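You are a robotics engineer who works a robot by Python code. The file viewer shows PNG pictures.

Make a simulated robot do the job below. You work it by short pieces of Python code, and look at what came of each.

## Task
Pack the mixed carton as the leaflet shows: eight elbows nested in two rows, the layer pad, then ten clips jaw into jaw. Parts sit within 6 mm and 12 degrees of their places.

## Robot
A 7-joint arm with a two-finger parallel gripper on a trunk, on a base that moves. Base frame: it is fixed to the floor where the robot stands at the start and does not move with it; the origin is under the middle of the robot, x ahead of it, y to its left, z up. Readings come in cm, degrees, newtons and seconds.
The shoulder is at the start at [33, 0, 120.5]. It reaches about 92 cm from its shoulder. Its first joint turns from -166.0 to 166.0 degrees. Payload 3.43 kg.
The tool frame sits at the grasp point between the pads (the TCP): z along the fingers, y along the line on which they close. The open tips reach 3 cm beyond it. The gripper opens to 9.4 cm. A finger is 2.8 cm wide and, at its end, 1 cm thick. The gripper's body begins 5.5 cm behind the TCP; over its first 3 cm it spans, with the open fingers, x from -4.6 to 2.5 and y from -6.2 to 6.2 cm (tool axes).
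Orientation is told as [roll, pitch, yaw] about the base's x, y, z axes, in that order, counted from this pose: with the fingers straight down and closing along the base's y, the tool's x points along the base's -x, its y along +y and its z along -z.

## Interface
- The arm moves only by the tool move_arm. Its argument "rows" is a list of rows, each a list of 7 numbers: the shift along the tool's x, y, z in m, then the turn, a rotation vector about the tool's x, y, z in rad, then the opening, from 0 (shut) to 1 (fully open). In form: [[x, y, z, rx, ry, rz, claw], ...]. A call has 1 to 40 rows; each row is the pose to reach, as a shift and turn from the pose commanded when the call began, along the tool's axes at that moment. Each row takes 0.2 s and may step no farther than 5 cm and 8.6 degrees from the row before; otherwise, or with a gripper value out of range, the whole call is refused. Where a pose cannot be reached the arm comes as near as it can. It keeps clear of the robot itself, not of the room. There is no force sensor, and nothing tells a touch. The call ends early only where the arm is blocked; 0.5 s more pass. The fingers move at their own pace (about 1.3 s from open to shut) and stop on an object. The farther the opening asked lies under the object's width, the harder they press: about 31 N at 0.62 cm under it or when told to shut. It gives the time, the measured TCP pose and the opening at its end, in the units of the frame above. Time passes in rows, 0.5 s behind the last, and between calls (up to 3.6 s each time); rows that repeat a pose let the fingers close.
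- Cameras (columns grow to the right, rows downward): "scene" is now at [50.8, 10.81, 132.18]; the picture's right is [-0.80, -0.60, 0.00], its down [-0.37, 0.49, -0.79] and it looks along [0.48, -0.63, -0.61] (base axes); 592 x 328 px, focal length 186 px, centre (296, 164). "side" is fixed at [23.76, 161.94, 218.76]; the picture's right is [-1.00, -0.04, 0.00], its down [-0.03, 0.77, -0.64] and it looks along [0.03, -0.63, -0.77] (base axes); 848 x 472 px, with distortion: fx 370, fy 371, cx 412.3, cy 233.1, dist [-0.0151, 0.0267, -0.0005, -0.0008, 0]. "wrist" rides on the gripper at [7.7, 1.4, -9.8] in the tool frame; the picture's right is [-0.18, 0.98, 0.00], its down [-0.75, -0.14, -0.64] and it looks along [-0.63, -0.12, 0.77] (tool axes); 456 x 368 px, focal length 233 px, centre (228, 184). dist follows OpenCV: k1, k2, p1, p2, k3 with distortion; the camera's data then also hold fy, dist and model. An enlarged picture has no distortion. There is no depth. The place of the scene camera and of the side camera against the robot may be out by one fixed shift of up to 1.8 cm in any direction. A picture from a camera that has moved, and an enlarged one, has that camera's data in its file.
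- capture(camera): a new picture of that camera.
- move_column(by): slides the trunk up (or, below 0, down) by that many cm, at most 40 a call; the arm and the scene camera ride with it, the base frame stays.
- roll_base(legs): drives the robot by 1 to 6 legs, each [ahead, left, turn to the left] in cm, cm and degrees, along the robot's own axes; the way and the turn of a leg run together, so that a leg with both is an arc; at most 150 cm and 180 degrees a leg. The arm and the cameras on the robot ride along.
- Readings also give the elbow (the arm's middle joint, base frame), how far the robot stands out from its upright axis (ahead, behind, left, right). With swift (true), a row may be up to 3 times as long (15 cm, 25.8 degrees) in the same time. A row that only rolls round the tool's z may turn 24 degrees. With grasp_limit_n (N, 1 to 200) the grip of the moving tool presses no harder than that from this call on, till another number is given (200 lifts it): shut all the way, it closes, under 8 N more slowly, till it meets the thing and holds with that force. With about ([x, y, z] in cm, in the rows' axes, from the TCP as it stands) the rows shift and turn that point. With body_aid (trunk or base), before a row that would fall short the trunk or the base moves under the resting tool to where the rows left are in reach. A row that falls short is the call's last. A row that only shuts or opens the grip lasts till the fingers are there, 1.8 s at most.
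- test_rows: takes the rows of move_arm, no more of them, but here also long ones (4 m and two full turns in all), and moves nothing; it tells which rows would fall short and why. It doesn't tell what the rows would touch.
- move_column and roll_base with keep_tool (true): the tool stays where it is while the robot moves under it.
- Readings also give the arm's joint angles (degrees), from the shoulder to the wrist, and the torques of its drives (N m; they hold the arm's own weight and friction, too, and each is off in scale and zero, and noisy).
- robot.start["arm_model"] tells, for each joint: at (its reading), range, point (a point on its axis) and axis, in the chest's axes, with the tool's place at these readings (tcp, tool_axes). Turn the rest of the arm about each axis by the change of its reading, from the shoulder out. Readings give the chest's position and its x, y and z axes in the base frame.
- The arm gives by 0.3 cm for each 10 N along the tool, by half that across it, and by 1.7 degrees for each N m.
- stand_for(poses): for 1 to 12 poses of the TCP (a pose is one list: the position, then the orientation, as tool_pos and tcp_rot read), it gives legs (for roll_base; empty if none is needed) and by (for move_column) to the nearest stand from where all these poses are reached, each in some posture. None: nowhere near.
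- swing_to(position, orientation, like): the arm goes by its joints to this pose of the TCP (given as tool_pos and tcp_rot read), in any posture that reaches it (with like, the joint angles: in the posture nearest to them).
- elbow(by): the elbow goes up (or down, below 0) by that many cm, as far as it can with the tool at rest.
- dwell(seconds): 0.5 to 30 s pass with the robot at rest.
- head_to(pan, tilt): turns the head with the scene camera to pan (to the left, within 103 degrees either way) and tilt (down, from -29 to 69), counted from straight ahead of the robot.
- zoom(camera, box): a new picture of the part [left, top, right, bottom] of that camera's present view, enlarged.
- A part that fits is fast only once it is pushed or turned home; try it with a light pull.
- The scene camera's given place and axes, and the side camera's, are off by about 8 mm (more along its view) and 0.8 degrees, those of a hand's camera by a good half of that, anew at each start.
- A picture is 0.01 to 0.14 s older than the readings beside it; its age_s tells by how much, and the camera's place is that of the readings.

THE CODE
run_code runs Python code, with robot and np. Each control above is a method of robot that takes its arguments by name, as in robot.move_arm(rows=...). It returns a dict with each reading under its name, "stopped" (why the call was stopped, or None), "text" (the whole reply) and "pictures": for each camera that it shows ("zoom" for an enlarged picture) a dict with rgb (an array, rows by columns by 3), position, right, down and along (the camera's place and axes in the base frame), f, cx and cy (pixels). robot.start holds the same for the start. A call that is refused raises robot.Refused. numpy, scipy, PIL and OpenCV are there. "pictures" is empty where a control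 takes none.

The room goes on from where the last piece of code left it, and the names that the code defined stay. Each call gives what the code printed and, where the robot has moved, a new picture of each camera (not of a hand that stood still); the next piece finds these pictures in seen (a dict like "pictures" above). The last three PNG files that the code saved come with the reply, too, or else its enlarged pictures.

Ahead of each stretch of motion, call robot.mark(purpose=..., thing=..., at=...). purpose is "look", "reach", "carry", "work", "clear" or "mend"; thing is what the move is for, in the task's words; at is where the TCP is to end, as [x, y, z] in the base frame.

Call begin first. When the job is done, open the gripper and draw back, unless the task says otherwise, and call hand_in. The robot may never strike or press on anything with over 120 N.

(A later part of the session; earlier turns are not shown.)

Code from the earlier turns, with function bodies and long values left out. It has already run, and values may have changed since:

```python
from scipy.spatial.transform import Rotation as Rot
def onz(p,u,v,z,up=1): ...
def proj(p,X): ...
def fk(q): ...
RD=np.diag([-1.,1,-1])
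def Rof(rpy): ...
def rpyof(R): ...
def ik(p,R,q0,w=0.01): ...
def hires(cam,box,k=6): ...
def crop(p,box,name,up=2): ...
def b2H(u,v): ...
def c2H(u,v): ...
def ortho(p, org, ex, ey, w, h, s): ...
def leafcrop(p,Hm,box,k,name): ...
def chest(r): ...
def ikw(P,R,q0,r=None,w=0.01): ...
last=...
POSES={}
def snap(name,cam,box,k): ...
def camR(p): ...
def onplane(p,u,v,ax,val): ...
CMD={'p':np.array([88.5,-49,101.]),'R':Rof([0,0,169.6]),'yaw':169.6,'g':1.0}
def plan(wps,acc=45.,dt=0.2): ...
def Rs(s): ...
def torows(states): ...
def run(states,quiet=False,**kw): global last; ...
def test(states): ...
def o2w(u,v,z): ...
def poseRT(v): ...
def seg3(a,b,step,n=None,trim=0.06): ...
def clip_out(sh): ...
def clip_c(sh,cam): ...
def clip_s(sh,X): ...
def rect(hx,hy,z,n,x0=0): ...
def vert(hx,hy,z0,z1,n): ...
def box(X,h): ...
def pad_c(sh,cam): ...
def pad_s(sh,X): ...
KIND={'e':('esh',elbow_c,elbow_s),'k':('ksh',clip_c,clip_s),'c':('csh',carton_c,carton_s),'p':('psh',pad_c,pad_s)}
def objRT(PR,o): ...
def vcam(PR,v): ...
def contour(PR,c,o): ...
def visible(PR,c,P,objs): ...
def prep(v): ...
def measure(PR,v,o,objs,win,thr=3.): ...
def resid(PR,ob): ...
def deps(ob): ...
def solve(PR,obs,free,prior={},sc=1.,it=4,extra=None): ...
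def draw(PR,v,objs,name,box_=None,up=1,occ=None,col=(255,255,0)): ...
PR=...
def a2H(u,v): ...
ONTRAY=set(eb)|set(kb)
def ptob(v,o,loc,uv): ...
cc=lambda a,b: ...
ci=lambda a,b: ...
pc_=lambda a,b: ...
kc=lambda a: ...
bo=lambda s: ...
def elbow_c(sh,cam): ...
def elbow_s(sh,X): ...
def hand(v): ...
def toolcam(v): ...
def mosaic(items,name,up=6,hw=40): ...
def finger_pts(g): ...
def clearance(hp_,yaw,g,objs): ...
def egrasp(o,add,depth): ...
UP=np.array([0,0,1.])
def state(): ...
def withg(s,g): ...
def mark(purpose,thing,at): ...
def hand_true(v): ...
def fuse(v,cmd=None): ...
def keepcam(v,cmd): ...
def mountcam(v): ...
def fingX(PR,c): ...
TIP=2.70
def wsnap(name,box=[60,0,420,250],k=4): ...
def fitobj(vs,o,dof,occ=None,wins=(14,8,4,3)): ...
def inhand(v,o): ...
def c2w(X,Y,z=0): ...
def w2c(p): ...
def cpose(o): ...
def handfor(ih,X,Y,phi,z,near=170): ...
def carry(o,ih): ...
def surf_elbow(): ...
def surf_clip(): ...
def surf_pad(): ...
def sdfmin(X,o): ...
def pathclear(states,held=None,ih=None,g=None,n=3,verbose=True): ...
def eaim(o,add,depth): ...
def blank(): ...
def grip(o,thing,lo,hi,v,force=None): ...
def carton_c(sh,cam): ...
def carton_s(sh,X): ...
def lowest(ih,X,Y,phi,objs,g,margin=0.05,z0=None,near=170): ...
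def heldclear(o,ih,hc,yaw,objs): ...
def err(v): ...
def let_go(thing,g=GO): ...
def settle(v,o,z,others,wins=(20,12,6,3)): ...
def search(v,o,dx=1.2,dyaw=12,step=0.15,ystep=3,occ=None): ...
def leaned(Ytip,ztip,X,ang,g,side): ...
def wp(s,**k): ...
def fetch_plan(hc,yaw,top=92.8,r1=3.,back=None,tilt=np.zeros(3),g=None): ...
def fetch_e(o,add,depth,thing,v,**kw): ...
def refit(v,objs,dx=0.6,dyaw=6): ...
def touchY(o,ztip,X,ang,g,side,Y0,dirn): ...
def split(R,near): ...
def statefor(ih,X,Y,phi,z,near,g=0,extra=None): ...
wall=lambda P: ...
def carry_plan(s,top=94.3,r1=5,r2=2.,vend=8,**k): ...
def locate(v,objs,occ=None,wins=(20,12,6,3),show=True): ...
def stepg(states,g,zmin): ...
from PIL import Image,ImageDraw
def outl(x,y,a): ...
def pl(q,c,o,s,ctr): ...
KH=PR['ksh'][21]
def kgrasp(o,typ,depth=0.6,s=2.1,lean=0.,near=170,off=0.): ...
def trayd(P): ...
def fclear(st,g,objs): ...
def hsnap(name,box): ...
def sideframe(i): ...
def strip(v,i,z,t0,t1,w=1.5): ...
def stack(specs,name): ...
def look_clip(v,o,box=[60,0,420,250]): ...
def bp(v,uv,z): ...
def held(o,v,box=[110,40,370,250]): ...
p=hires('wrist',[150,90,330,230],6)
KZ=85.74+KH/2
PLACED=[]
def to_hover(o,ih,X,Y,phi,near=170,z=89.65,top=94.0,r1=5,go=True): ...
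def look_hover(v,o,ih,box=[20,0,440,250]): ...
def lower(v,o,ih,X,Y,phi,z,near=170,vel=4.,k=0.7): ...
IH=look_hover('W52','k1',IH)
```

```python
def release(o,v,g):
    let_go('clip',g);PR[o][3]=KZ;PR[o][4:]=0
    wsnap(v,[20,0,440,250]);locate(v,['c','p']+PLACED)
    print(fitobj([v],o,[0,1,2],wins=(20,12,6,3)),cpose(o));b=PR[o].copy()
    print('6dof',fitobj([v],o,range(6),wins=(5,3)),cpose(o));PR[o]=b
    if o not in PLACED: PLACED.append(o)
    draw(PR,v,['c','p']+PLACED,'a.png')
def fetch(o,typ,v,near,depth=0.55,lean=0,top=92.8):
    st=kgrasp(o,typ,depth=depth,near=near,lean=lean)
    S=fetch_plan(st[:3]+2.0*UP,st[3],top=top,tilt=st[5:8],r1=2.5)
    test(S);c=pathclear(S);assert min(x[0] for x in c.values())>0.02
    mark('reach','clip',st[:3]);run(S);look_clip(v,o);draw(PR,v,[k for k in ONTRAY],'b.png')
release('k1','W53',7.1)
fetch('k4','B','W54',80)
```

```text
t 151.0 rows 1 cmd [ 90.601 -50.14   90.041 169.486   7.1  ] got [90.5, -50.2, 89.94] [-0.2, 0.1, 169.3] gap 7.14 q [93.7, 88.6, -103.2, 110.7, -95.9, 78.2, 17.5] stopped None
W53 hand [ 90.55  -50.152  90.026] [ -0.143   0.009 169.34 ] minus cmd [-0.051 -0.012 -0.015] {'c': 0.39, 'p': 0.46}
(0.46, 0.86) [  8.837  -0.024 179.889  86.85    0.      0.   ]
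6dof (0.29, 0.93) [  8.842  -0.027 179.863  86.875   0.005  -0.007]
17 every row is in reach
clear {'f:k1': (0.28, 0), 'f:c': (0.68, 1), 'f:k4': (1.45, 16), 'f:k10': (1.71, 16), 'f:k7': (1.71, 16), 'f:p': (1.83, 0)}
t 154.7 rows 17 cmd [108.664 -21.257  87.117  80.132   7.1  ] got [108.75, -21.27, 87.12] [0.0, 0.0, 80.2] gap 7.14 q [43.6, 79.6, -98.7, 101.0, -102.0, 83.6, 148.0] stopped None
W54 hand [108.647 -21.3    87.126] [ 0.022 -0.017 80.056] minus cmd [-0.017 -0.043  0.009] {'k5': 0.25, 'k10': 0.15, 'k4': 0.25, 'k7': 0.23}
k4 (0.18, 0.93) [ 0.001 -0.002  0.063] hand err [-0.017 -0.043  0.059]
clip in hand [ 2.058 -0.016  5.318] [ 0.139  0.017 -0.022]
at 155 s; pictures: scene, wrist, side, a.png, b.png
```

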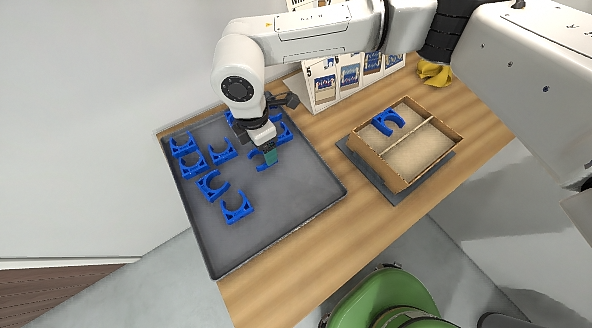

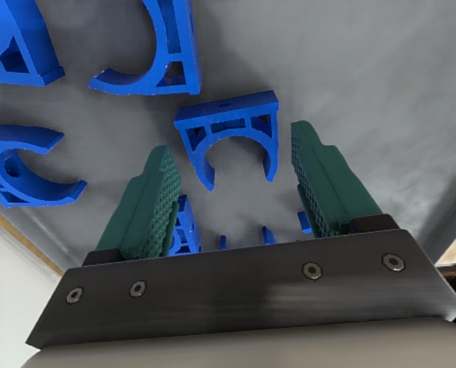

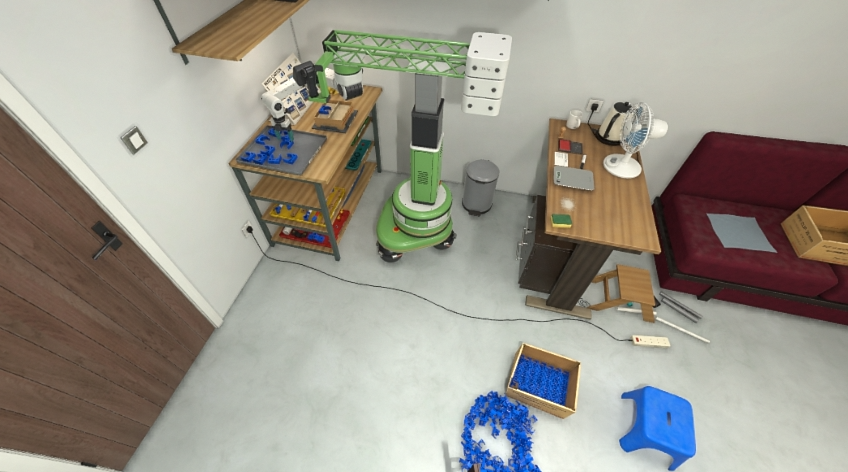

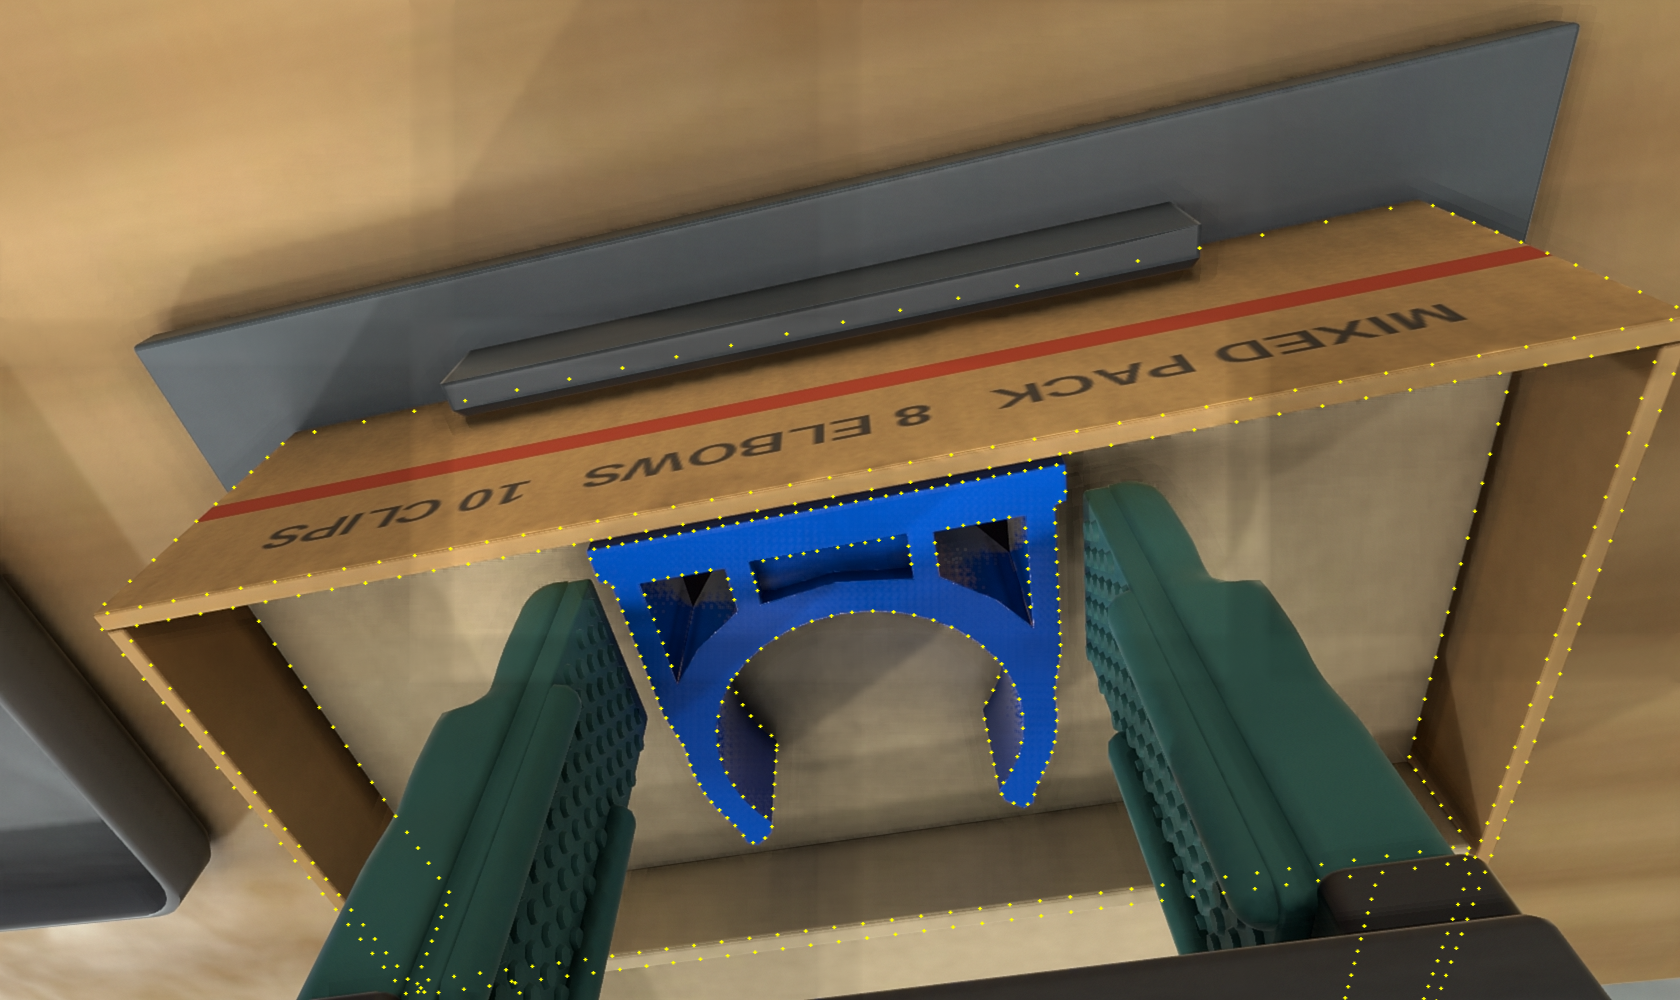

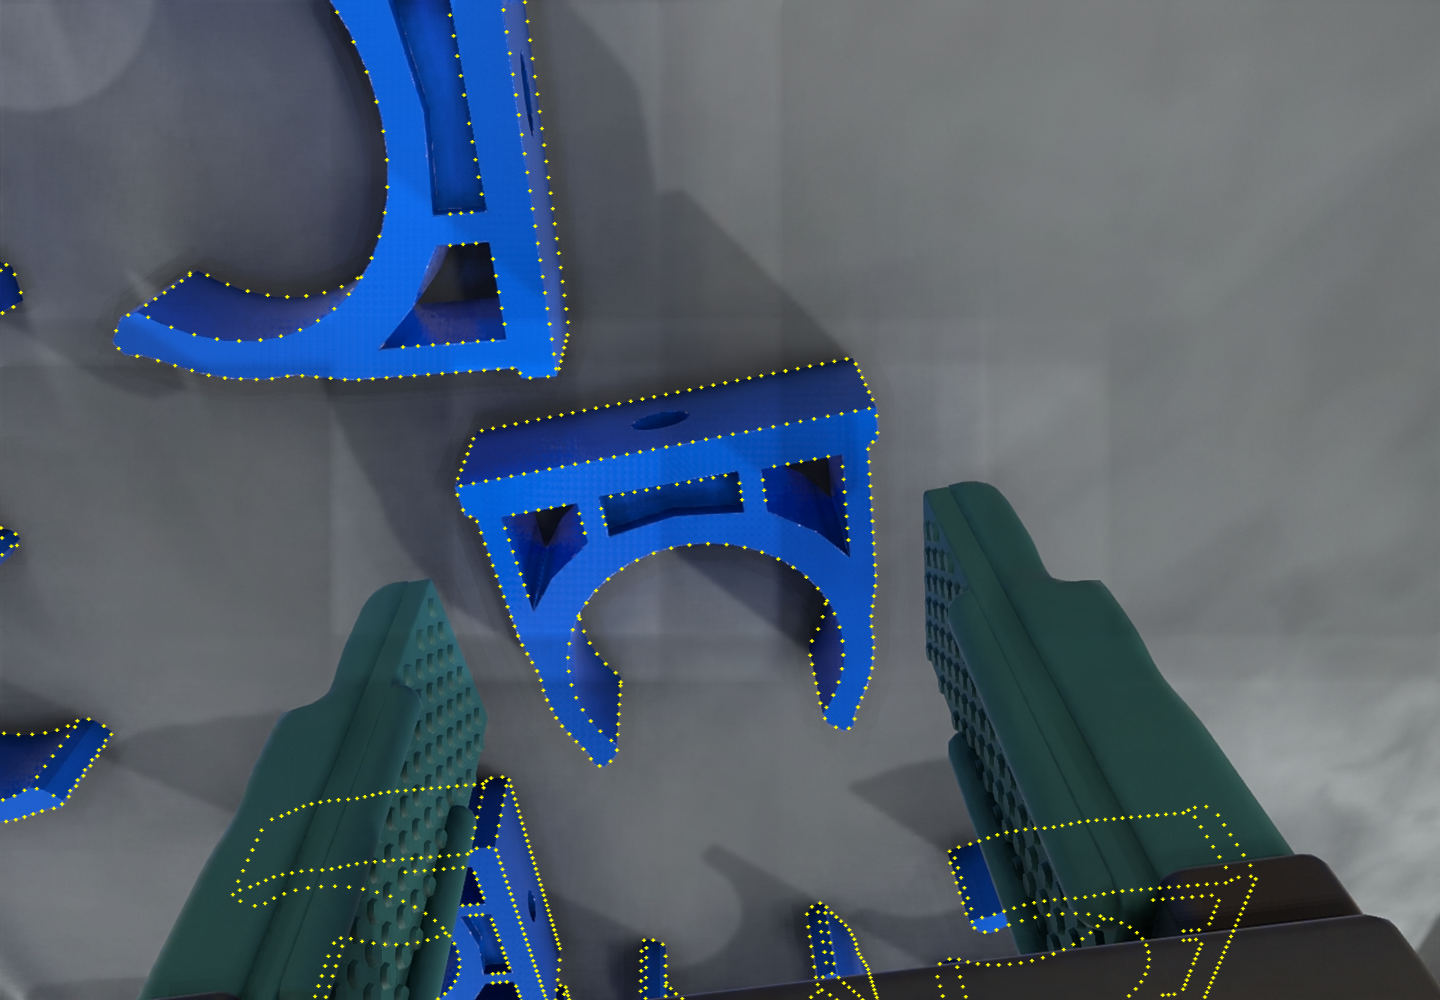

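```python
def pick(o,typ,vh,v,near,depth=0.55,lean=0,s=2.1):
    st=kgrasp(o,typ,depth=depth,near=near,lean=lean,s=s);e=err(vh);st[:2]-=0.7*e[:2];st[2]-=0.4*e[2]
    run(plan([wp(st,v=6)]))
    mark('reach','clip',CMD['p']);r=run([withg(state(),0)])
    assert 6.1<r['finger_gap']<6.66 and abs(r['tool_pos'][2]-CMD['p'][2])<0.35,'odd grip'
    ih=held(o,v);return ih
IH=pick('k4','B','W54','W55',80)
assert abs(IH[1][2]-3.26)<0.15
to_hover('k4',IH,8.87,-6.87,180)
IH=look_hover('W56','k4',IH)
```

```text
t 155.7 rows 3 cmd [108.675 -21.228  85.094  80.195   7.1  ] got [108.78, -21.33, 85.0] [0.0, 0.0, 80.2] gap 7.14 q [43.6, 77.0, -99.8, 99.7, -104.6, 82.7, 147.3] stopped None
t 156.8 rows 1 cmd [108.675 -21.228  85.094  80.195   0.   ] got [108.76, -21.31, 85.2] [0.0, 0.0, 80.2] gap 6.51 q [43.5, 77.1, -99.7, 99.6, -104.5, 82.8, 147.3] stopped None
W55 hand [108.699 -21.278  85.141] [-0.023 -0.038 80.124] minus cmd [ 0.024 -0.049  0.047] {'k5': 0.25, 'k7': 0.15}
(0.2, 0.95)
in hand [ 2.094 -0.006  3.335] [ 0.05   0.064 -0.045]
clear {'h:c': (0.49, 16), 'h:k1': (0.58, 16), 'h:k5': (1.4, 0), 'h:k10': (1.71, 0), 'f:k7': (1.73, 0), 'f:k10': (1.73, 1)}
17 every row is in reach
t 160.5 rows 17 cmd [ 89.382 -56.888  93.037 169.625   0.   ] got [89.32, -56.86, 93.13] [0.1, 0.2, 169.5] gap 6.51 q [97.6, 88.2, -98.7, 102.3, -93.7, 81.8, 4.7] stopped None
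W56 hand [ 89.261 -56.926  93.043] [  0.049   0.117 169.564] minus cmd [-0.121 -0.037  0.006] {'c': 0.58, 'p': 0.44, 'k1': 0.29}
(0.31, 0.91) [  8.784  -6.935 179.882  89.733   0.047   0.277] hand err [-0.121 -0.037  0.056]
in hand [ 2.11  -0.002  3.315] [-0.007  0.16  -0.002]
at 161 s; pictures: scene, wrist, side, a.png
```

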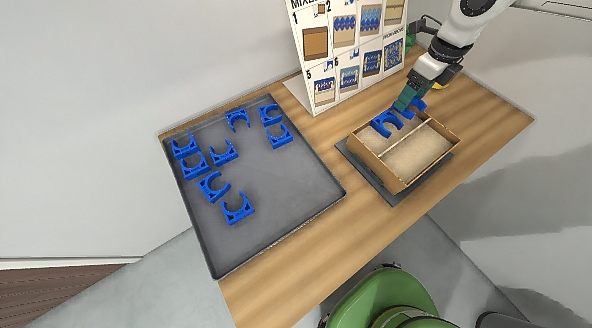

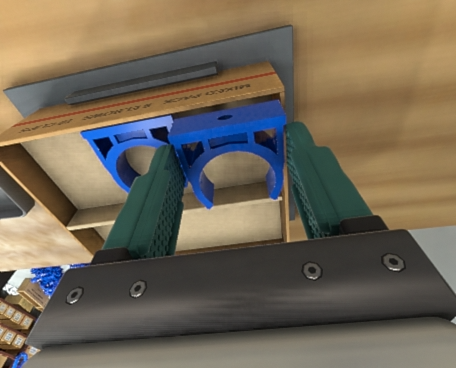

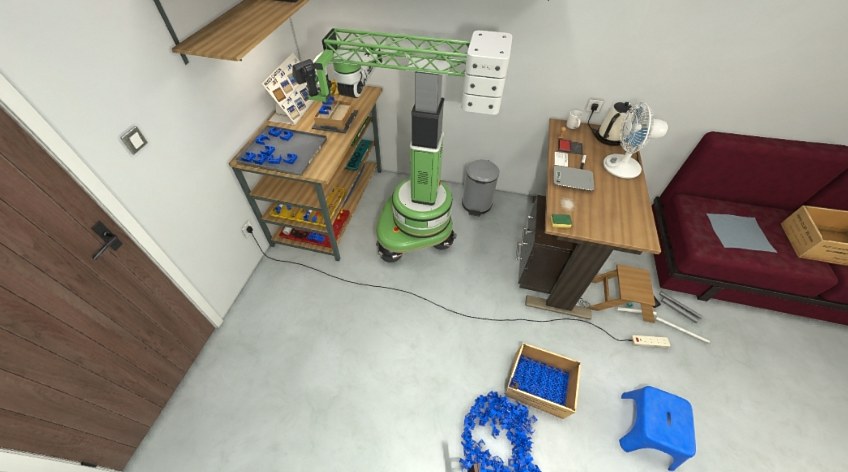

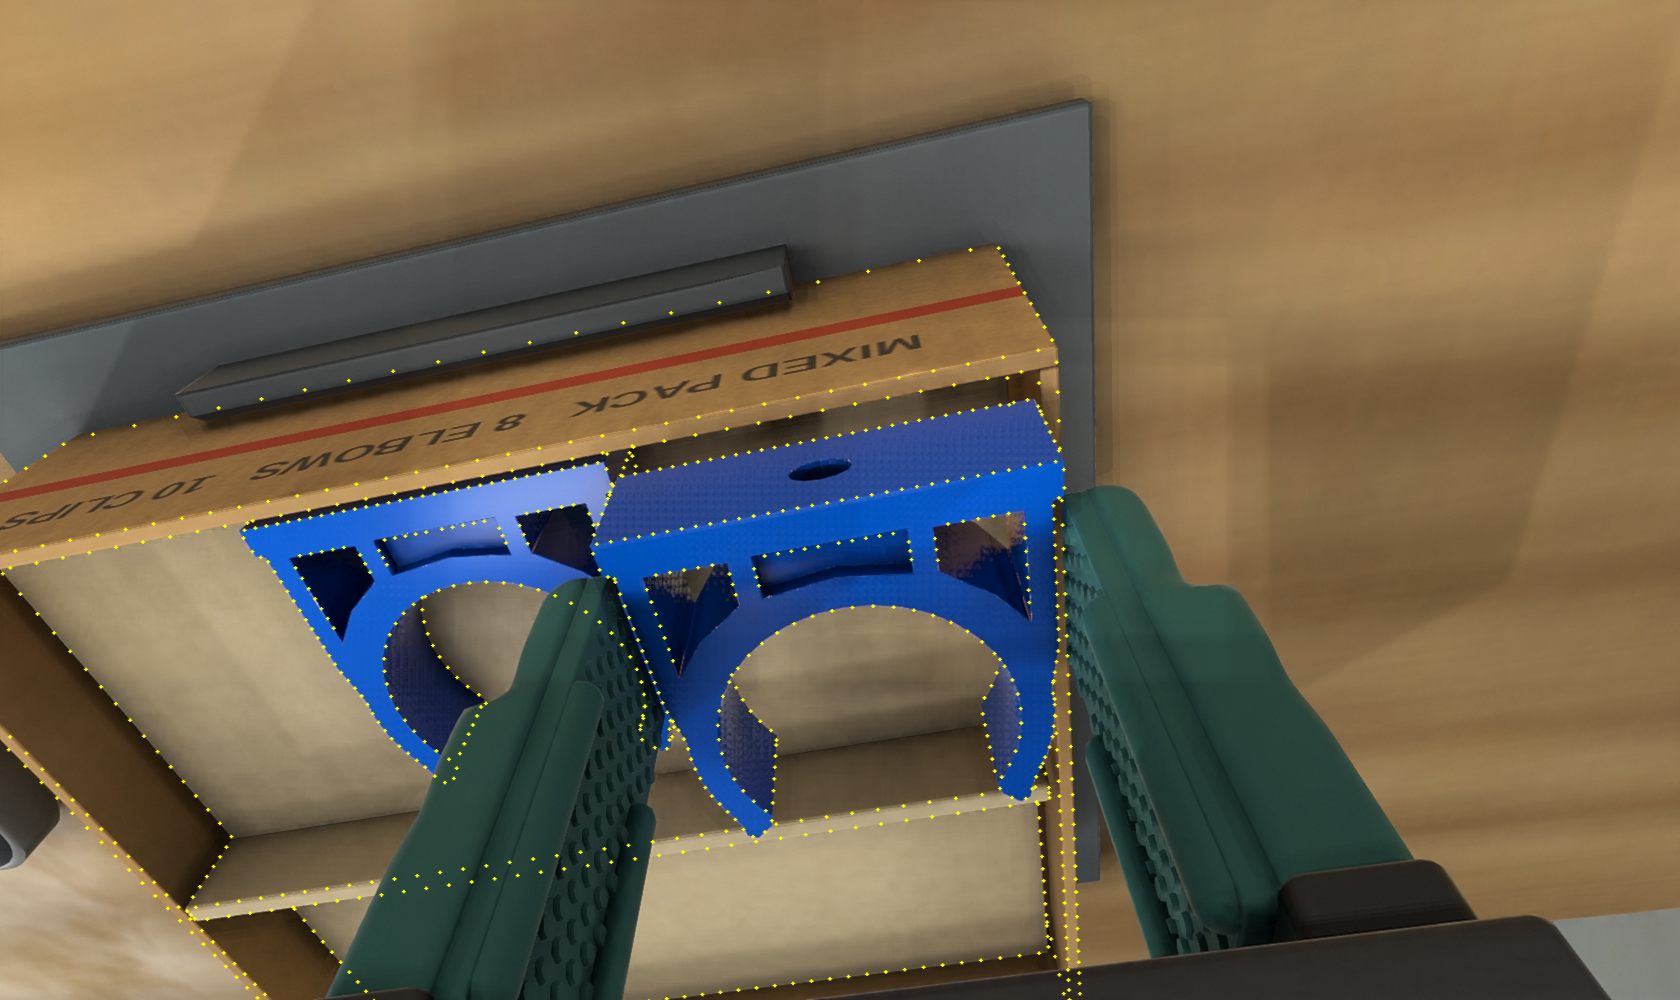

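```python
def zdrop(ih,tip=88.14): return tip+TIP-ih[1][2]
lower('W56','k4',IH,8.87,-6.87,180,zdrop(IH))
IH=look_hover('W57','k4',IH)
```

```text
clear {'h:c': (0.06, 3), 'f:c': (0.07, 3), 'f:k1': (0.16, 3), 'h:k1': (0.22, 1), 'h:p': (0.65, 3), 'h:e4': (0.92, 3)}
t 161.6 rows 4 cmd [ 89.456 -56.861  90.874 169.682   0.   ] got [89.52, -56.92, 90.92] [-0.2, -0.2, 169.6] gap 6.51 q [96.9, 86.6, -100.5, 101.1, -95.3, 80.6, 4.6] stopped None
torques [0.36, 18.87, 10.73, 0.61, 0.7, -0.25, 0.18]
W57 hand [ 89.449 -56.868  90.895] [ -0.17   -0.221 169.566] minus cmd [-0.007 -0.007  0.022] {'c': 0.49, 'p': 0.33, 'k1': 0.28}
(0.31, 0.94) [  8.931  -6.832 179.907  87.564  -0.121  -0.213] hand err [-0.007 -0.007  0.072]
in hand [ 2.102 -0.001  3.323] [0.016 0.007 0.049]
at 162 s; pictures: scene, wrist, side, a.png
```

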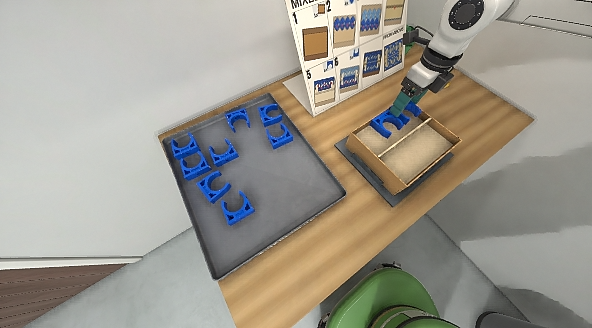

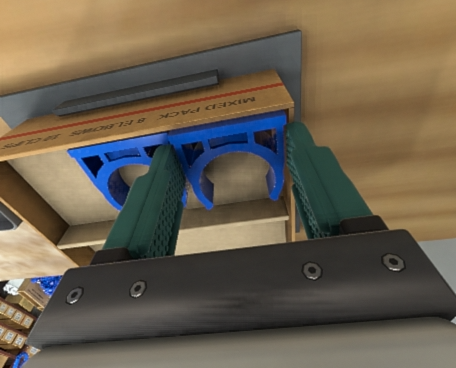

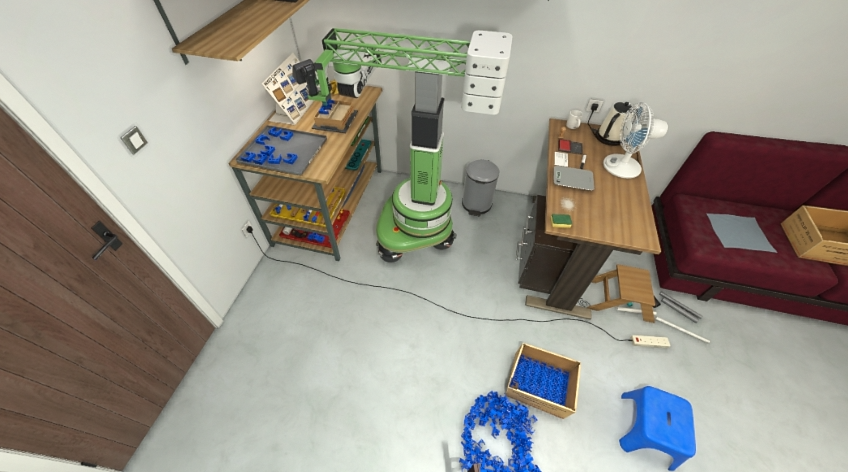

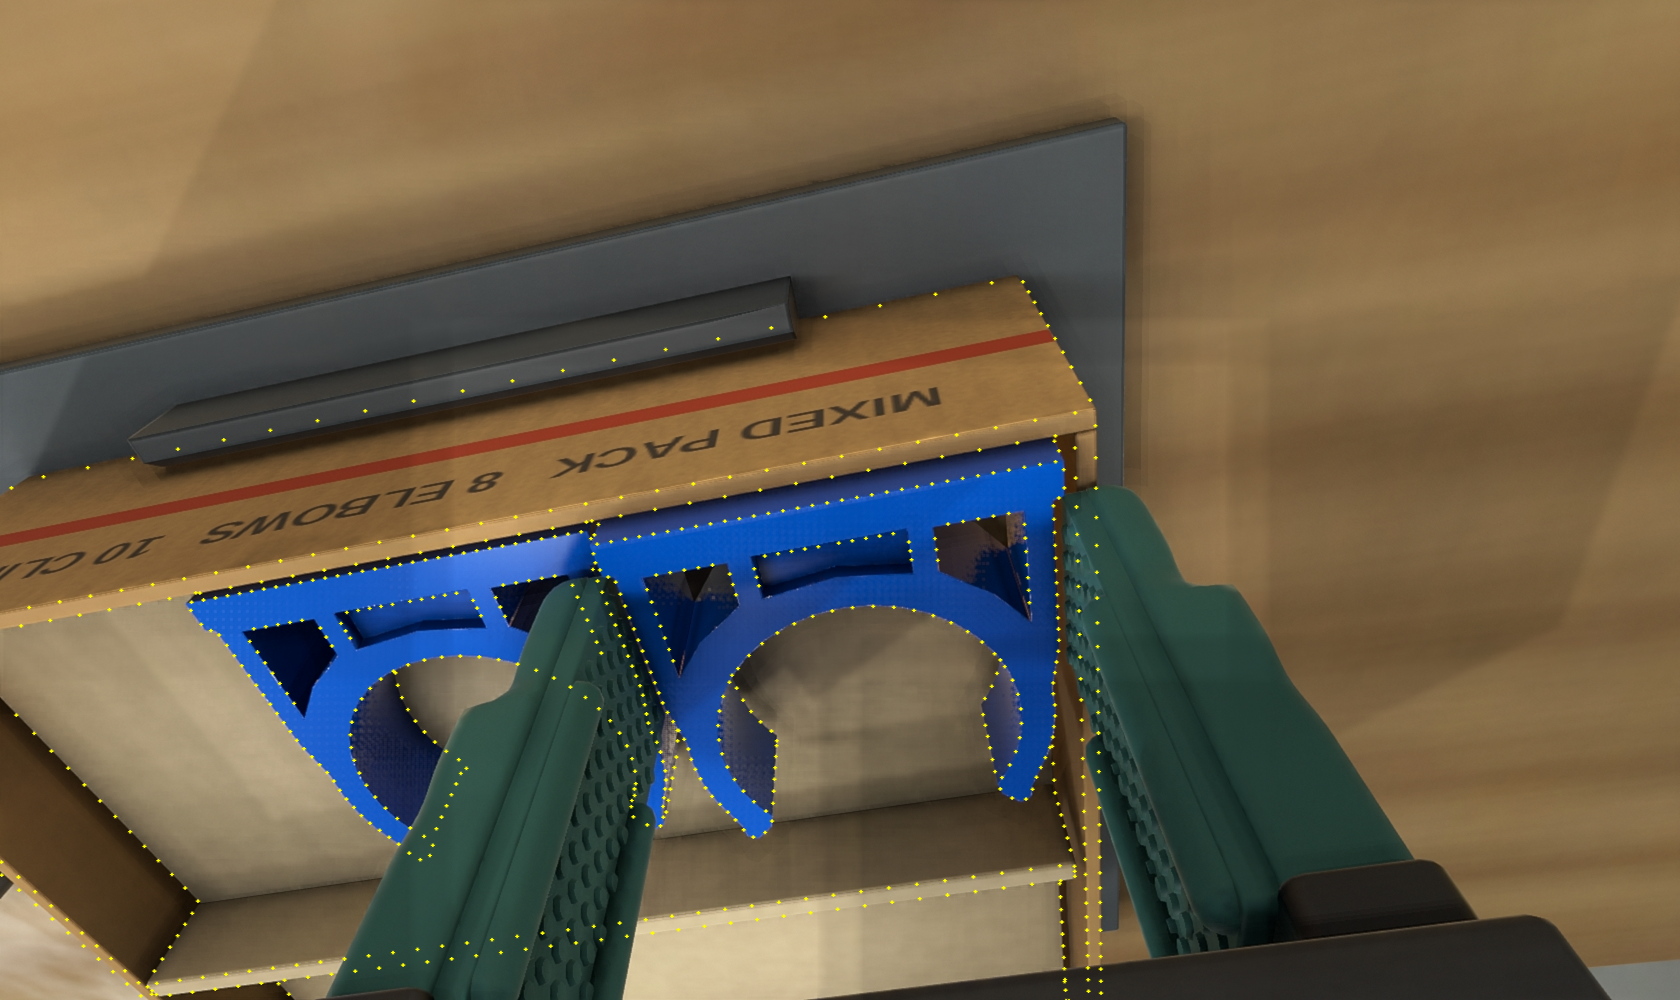

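```python
release('k4','W58',7.1)
c=vcam(PR,'H10')
print('leaflet foot', bp('H10',np.array([984,181.]),80.3), bp('H10',np.array([1199,75.]),80.3), 'rear foot', bp('H10',np.array([822,0.]),80.3))
for uv in ([984,181.],[918,0.]):
    for z in (80.3,90,95,100,105,108): print(uv,z,bp('H10',np.array(uv),z))
print(last['chest position'])
```

```text
t 162.4 rows 1 cmd [ 89.456 -56.861  90.874 169.682   7.1  ] got [89.53, -56.93, 90.9] [-0.2, -0.2, 169.6] gap 7.13 q [96.9, 86.5, -100.5, 101.0, -95.3, 80.5, 4.6] stopped None
W58 hand [ 89.468 -56.875  90.865] [ -0.169  -0.208 169.561] minus cmd [ 0.012 -0.013 -0.008] {'c': 0.46, 'p': 0.39, 'k1': 0.26}
(0.37, 0.87) [   8.962   -6.835 -179.886   86.85     0.       0.   ]
6dof (0.27, 0.89) [   8.965   -6.836 -179.893   86.857    0.1     -0.175]
leaflet foot [109.162 -42.547  80.3  ] [105.481 -56.727  80.3  ] rear foot [125.107 -46.111  80.3  ]
[984, 181.0] 80.3 [109.162 -42.547  80.3  ]
[984, 181.0] 90 [104.217 -35.738  90.   ]
[984, 181.0] 95 [101.668 -32.229  95.   ]
[984, 181.0] 100 [ 99.118 -28.719 100.   ]
[984, 181.0] 105 [ 96.569 -25.21  105.   ]
[984, 181.0] 108 [ 95.04  -23.104 108.   ]
[918, 0.0] 80.3 [121.023 -50.041  80.3  ]
[918, 0.0] 90 [113.629 -41.686  90.   ]
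[918, 0.0] 95 [109.818 -37.379  95.   ]
[918, 0.0] 100 [106.007 -33.072 100.   ]
[918, 0.0] 105 [102.196 -28.765 105.   ]
[918, 0.0] 108 [ 99.909 -26.181 108.   ]
[64.64, -20.11, 120.18]
at 162 s; pictures: scene, wrist, side, a.png
```

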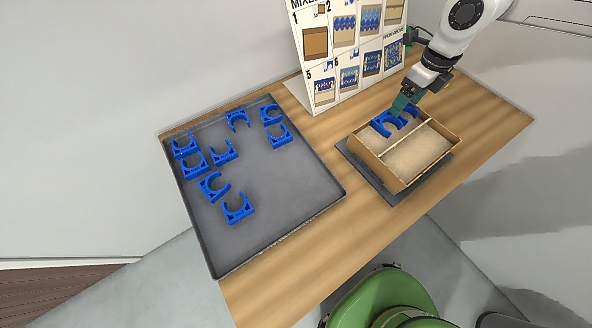

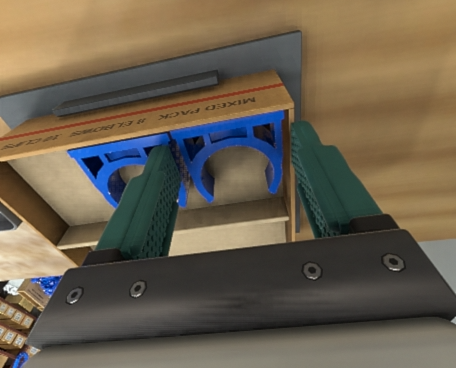

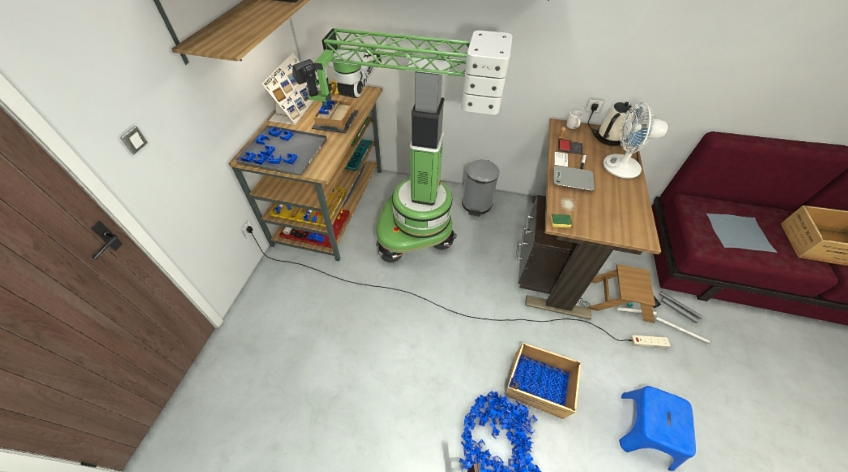

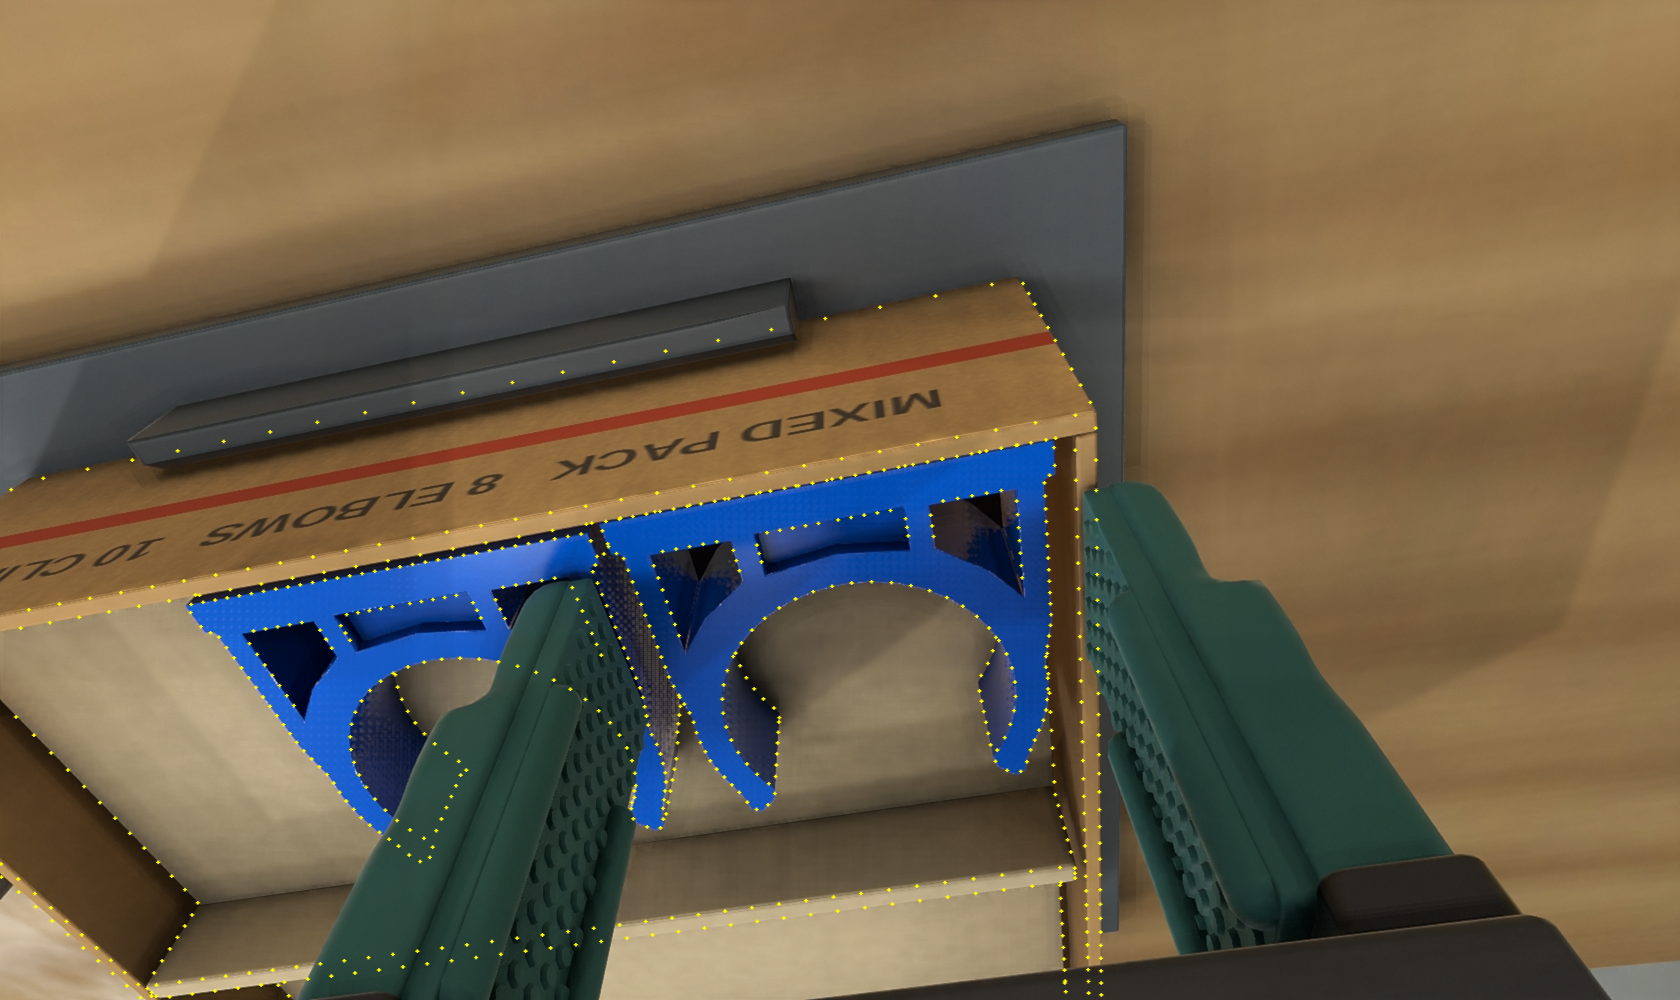

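```python
hsnap('H12',[270,0,400,130]);Image.fromarray(POSES['H12']['rgb']).save('a.png')
z=robot.zoom(camera='side',box=[240,40,400,180]);Image.fromarray(z['pictures']['zoom']['rgb']).save('b.png')
```

```text
at 162 s; pictures: a.png, b.png
```

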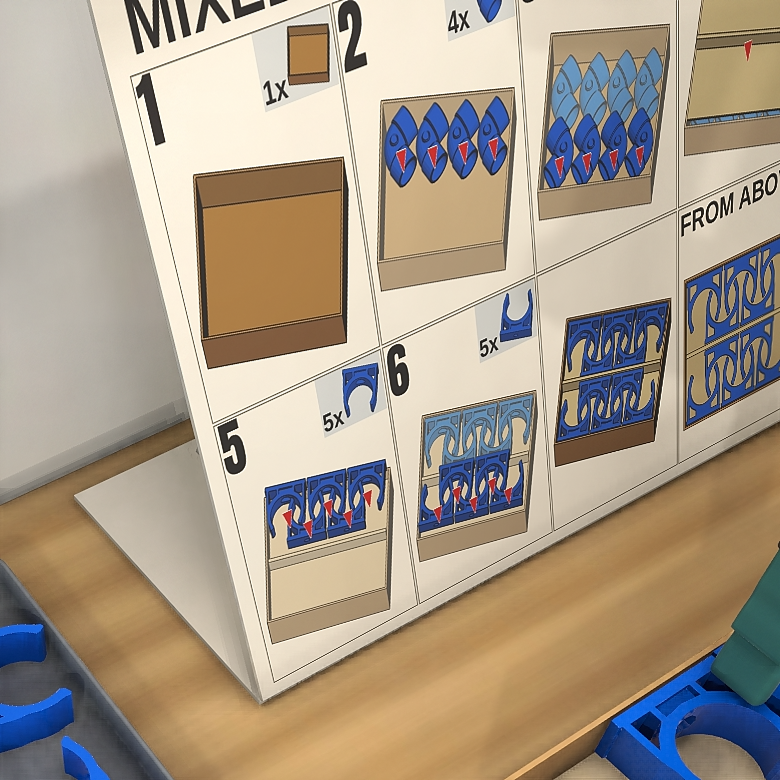

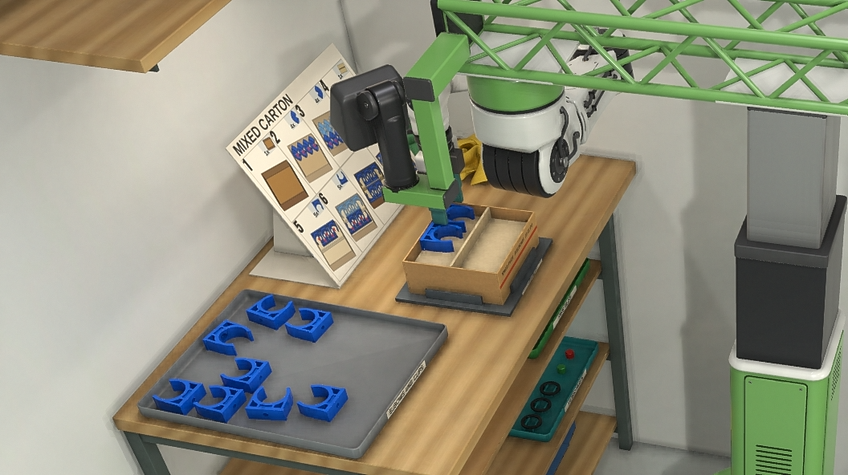

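```python
A=bp('H12',np.array([261,703.]),80.3);Bk=bp('H12',np.array([75,497.]),80.3);Rt_=bp('H12',np.array([779,428.]),80.3)
n=(Bk-A)/np.linalg.norm(Bk-A);u=(Rt_-A)/np.linalg.norm(Rt_-A);print(A,Bk,n,u,n@u)
m=np.array([n[1],-n[0],0])
zs=np.arange(85,125,0.1);Q=np.array([bp('H12',np.array([88,0.]),z) for z in (85,125)])
f=lambda z:Q[0]+(Q[1]-Q[0])*(z-85)/40
zz=zs[np.argmin([abs((f(z)-A)@m) for z in zs])];T=f(zz);print(T,'lean',np.degrees(np.arctan2((T-A)@n,T[2]-A[2])))
LE=(T-A)/np.linalg.norm(T-A)
LEAF=np.array([A+LE*a+m*b for a in np.arange(0,36,1.) for b in np.arange(0,44,1.)])
from scipy.spatial import cKDTree
LT=cKDTree(LEAF)
BODY=np.array([[x,y,z] for x in (-4.6,3.2) for y in np.linspace(-10,10,11) for z in (-8.5,-11,-14)]+[[x,y,-5.5] for x in (-4.6,2.5) for y in np.linspace(-6.2,6.2,7)]+[[x,y,z] for x in (5,8,10.4) for y in (-1.5,1.4,4.3) for z in (-8,-11,-14)]+[[x,y,2.7] for x in (-1.4,1.4) for y in (-4.7,4.7)])
def roomclear(S):
    best=[(99,0),(99,0)]
    for i,s in enumerate(S):
        P=BODY@Rs(s).T+s[:3]
        # wrist housing: ring round the tool axis, reaching out away from the shoulder
        d=s[:2]-np.array([64.8,-20.1]);d/=np.linalg.norm(d)
        ring=np.array([[5.5*np.cos(a),5.5*np.sin(a),z] for a in np.linspace(0,6.28,12) for z in (-15,-20,-25,-30)])@Rs(s).T+s[:3]
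        P=np.vstack([P,ring])
        best[0]=min(best[0],(round(LT.query(P)[0].min(),1),i));best[1]=min(best[1],(round(wall(P).min(),1),i))
    print('leaflet',best[0],'wall',best[1]);return best[0][0],best[1][0]
st=kgrasp('k10','B',depth=0.55,near=245);print(st)
roomclear(fetch_plan(st[:3]+2*UP,st[3]))
def fetch_via(st,via,yv,top=92.8,rv=9):
    p0=CMD['p'];hc=st[:3]+2*UP
    return plan([dict(p=np.r_[p0[:2],top],v=16,r=1.5),dict(p=np.r_[via,top],yaw=yv,tilt=st[5:8]*0.5,v=24,r=rv),dict(p=np.r_[hc[:2],top],yaw=st[3],tilt=st[5:8],v=24,r=2.5),dict(p=hc,v=9)])
for via in ([103,-36],[105,-32],[104,-29]):
    S=fetch_via(st,via,205);print(via,len(S));roomclear(S)
roomclear([st])
```

```text
[109.163 -42.4    80.3  ] [127.791 -46.406  80.3  ] [ 0.978 -0.21   0.   ] [-0.222 -0.975  0.   ] -0.011880582675167988
[123.686 -45.544 106.2  ] lean 29.842705023688207
[119.358 -31.684  85.117 244.541   0.      0.      0.      0.   ]
leaflet (np.float64(1.3), 7) wall (np.float64(3.8), 11)
[103, -36] 16
leaflet (np.float64(3.3), 10) wall (np.float64(3.8), 12)
[105, -32] 17
leaflet (np.float64(3.8), 10) wall (np.float64(3.8), 13)
[104, -29] 18
leaflet (np.float64(4.6), 11) wall (np.float64(3.8), 14)
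leaflet (np.float64(7.0), 0) wall (np.float64(3.8), 0)
at 162 s; pictures: none, as the robot has not moved
```

```python
def fetch(o,typ,v,near,depth=0.55,lean=0,top=92.8,via=None,yv=None,g=None):
    st=kgrasp(o,typ,depth=depth,near=near,lean=lean)
    S=fetch_plan(st[:3]+2.0*UP,st[3],top=top,tilt=st[5:8],r1=2.5) if via is None else fetch_via(st,via,yv,top)
    test(S);c=pathclear(S);assert min(x[0] for x in c.values())>0.02
    a,b=roomclear(S);assert a>2.8 and b>1.5
    mark('reach','clip',st[:3]);run(S);look_clip(v,o);draw(PR,v,[k for k in ONTRAY],'b.png')
fetch('k10','B','W59',245,via=[103,-34],yv=205)
```

```text
17 every row is in reach
Traceback (most recent call last):
  File "code97", line 7, in <module>
    fetch('k10','B','W59',245,via=[103,-34],yv=205)
    ~~~~~^^^^^^^^^^^^^^^^^^^^^^^^^^^^^^^^^^^^^^^^^^
  File "code97", line 4, in fetch
    test(S);c=pathclear(S);assert min(x[0] for x in c.values())>0.02
              ~~~~~~~~~^^^
  File "code39", line 29, in pathclear
    d=sdfmin(X,o)
  File "code39", line 16, in sdfmin
    R,t=objRT(PR,o);k=KIND[o[0]];return float(k[2](PR[k[0]],(X-t)@R).min())
                                              ~~~~^^^^^^^^^^^^^^^^^^
ValueError: operands could not be broadcast together with shapes (2,3) (5085,)
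at 162 s; pictures: scene, wrist, side
```

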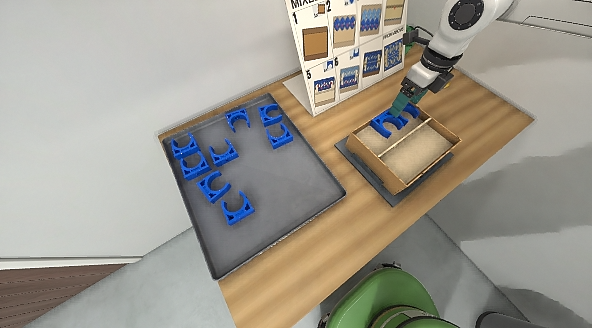

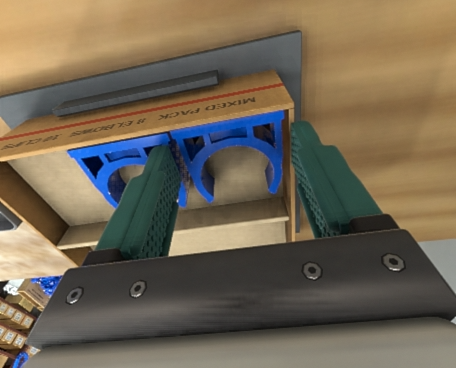

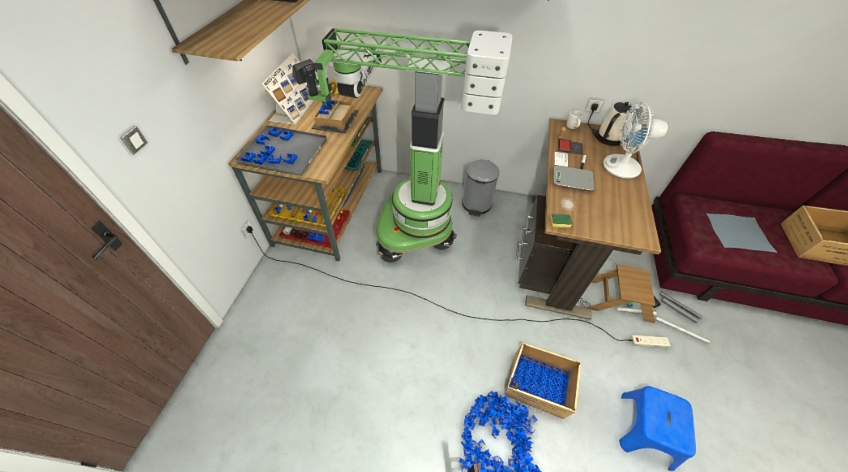

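```python
import dis,types
def globs(fn):
    out=set()
    def rec(co):
        for i in dis.get_instructions(co):
            if i.opname=='LOAD_GLOBAL': out.add(i.argval)
        for k in co.co_consts:
            if isinstance(k,types.CodeType): rec(k)
    rec(fn.__code__);return out
mine={'A','B','Bk','Rt_','n','u','m','zs','Q','f','zz','T','LE','o','d','c','z','p','R','t','S','st','OUT','TC','KH','KZ','left','im','pl','outl','bp','held','lower','pick','fetch','release','strip','stack','BODY','LT','LEAF','ds','p0','pb','cb','ph','big','rgb','uv','v','P','col','ok','x'}
for nm,fn in list(globals().items()):
    if isinstance(fn,types.FunctionType) and fn.__globals__ is globals():
        g_=globs(fn)&mine
        if g_: print(nm,fn.__code__.co_filename,g_)
print(KIND)
for k,fs in KIND.items():
    for fn in fs:
        if isinstance(fn,types.FunctionType): print(k,fn.__name__,fn.__code__.co_filename,globs(fn))
```

```text
elbow_c <string> {'Q'}
elbow_s <string> {'Q'}
f code96 {'Q'}
surf_elbow code39 {'Q'}
outl code79 {'OUT'}
pl code79 {'d'}
kgrasp code81 {'KH'}
trayd code81 {'TC'}
sideframe code84 {'TC'}
stack code84 {'strip'}
to_hover code89 {'KZ'}
release code91 {'KZ'}
pick code92 {'held'}
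roomclear code96 {'LT', 'BODY'}
{'e': ('esh', <function elbow_c at 0x7f1dec7d9080>, <function elbow_s at 0x7f1dec7d93a0>), 'k': ('ksh', <function clip_c at 0x7f1dec4502c0>, <function clip_s at 0x7f1dec450360>), 'c': ('csh', <function carton_c at 0x7f1dec4e0b80>, <function carton_s at 0x7f1dec4e0e00>), 'p': ('psh', <function pad_c at 0x7f1dec450720>, <function pad_s at 0x7f1dec4507c0>)}
e elbow_c <string> {'seg3', 'min', 'Q', 'np'}
e elbow_s <string> {'max', 'Q', 'np'}
k clip_c <string> {'seg3', 'len', '_ci', 'clip_out', '_ct', 'np'}
k clip_s <string> {'cv2', '_cache', 'clip_out', 'int', 'np'}
c carton_c code43 {'seg3', 'rect', 'np'}
c carton_s code43 {'np'}
p pad_c <string> {'seg3', 'rect', 'np'}
p pad_s <string> {'box', 'np'}
at 162 s; pictures: none, as the robot has not moved
```

```python
Q=0.70710678
fetch('k10','B','W59',245,via=[103,-34],yv=205)
```

```text
17 every row is in reach
clear {'f:c': (0.33, 0), 'f:k1': (0.42, 0), 'f:k4': (0.42, 0), 'f:k5': (1.45, 16), 'f:k10': (1.45, 16), 'f:k9': (1.7, 16)}
leaflet (np.float64(3.3), 10) wall (np.float64(3.8), 13)
t 166.2 rows 17 cmd [119.358 -31.684  87.117 244.541   7.1  ] got [119.4, -31.68, 87.19] [0.0, 0.0, -115.4] gap 7.13 q [40.5, 81.8, -99.4, 72.2, -95.1, 78.6, -42.5] stopped None
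W59 hand [119.353 -31.653  87.081] [  -0.038   -0.017 -115.403] minus cmd [-0.005  0.031 -0.037] {'k5': 0.31, 'k10': 0.26, 'k9': 0.41}
k10 (0.26, 0.95) [ 0.005 -0.006 -0.103] hand err [-0.005  0.031  0.013]
clip in hand [2.072 0.03  5.272] [-0.159  0.017  0.038]
at 166 s; pictures: scene, wrist, side, b.png
```

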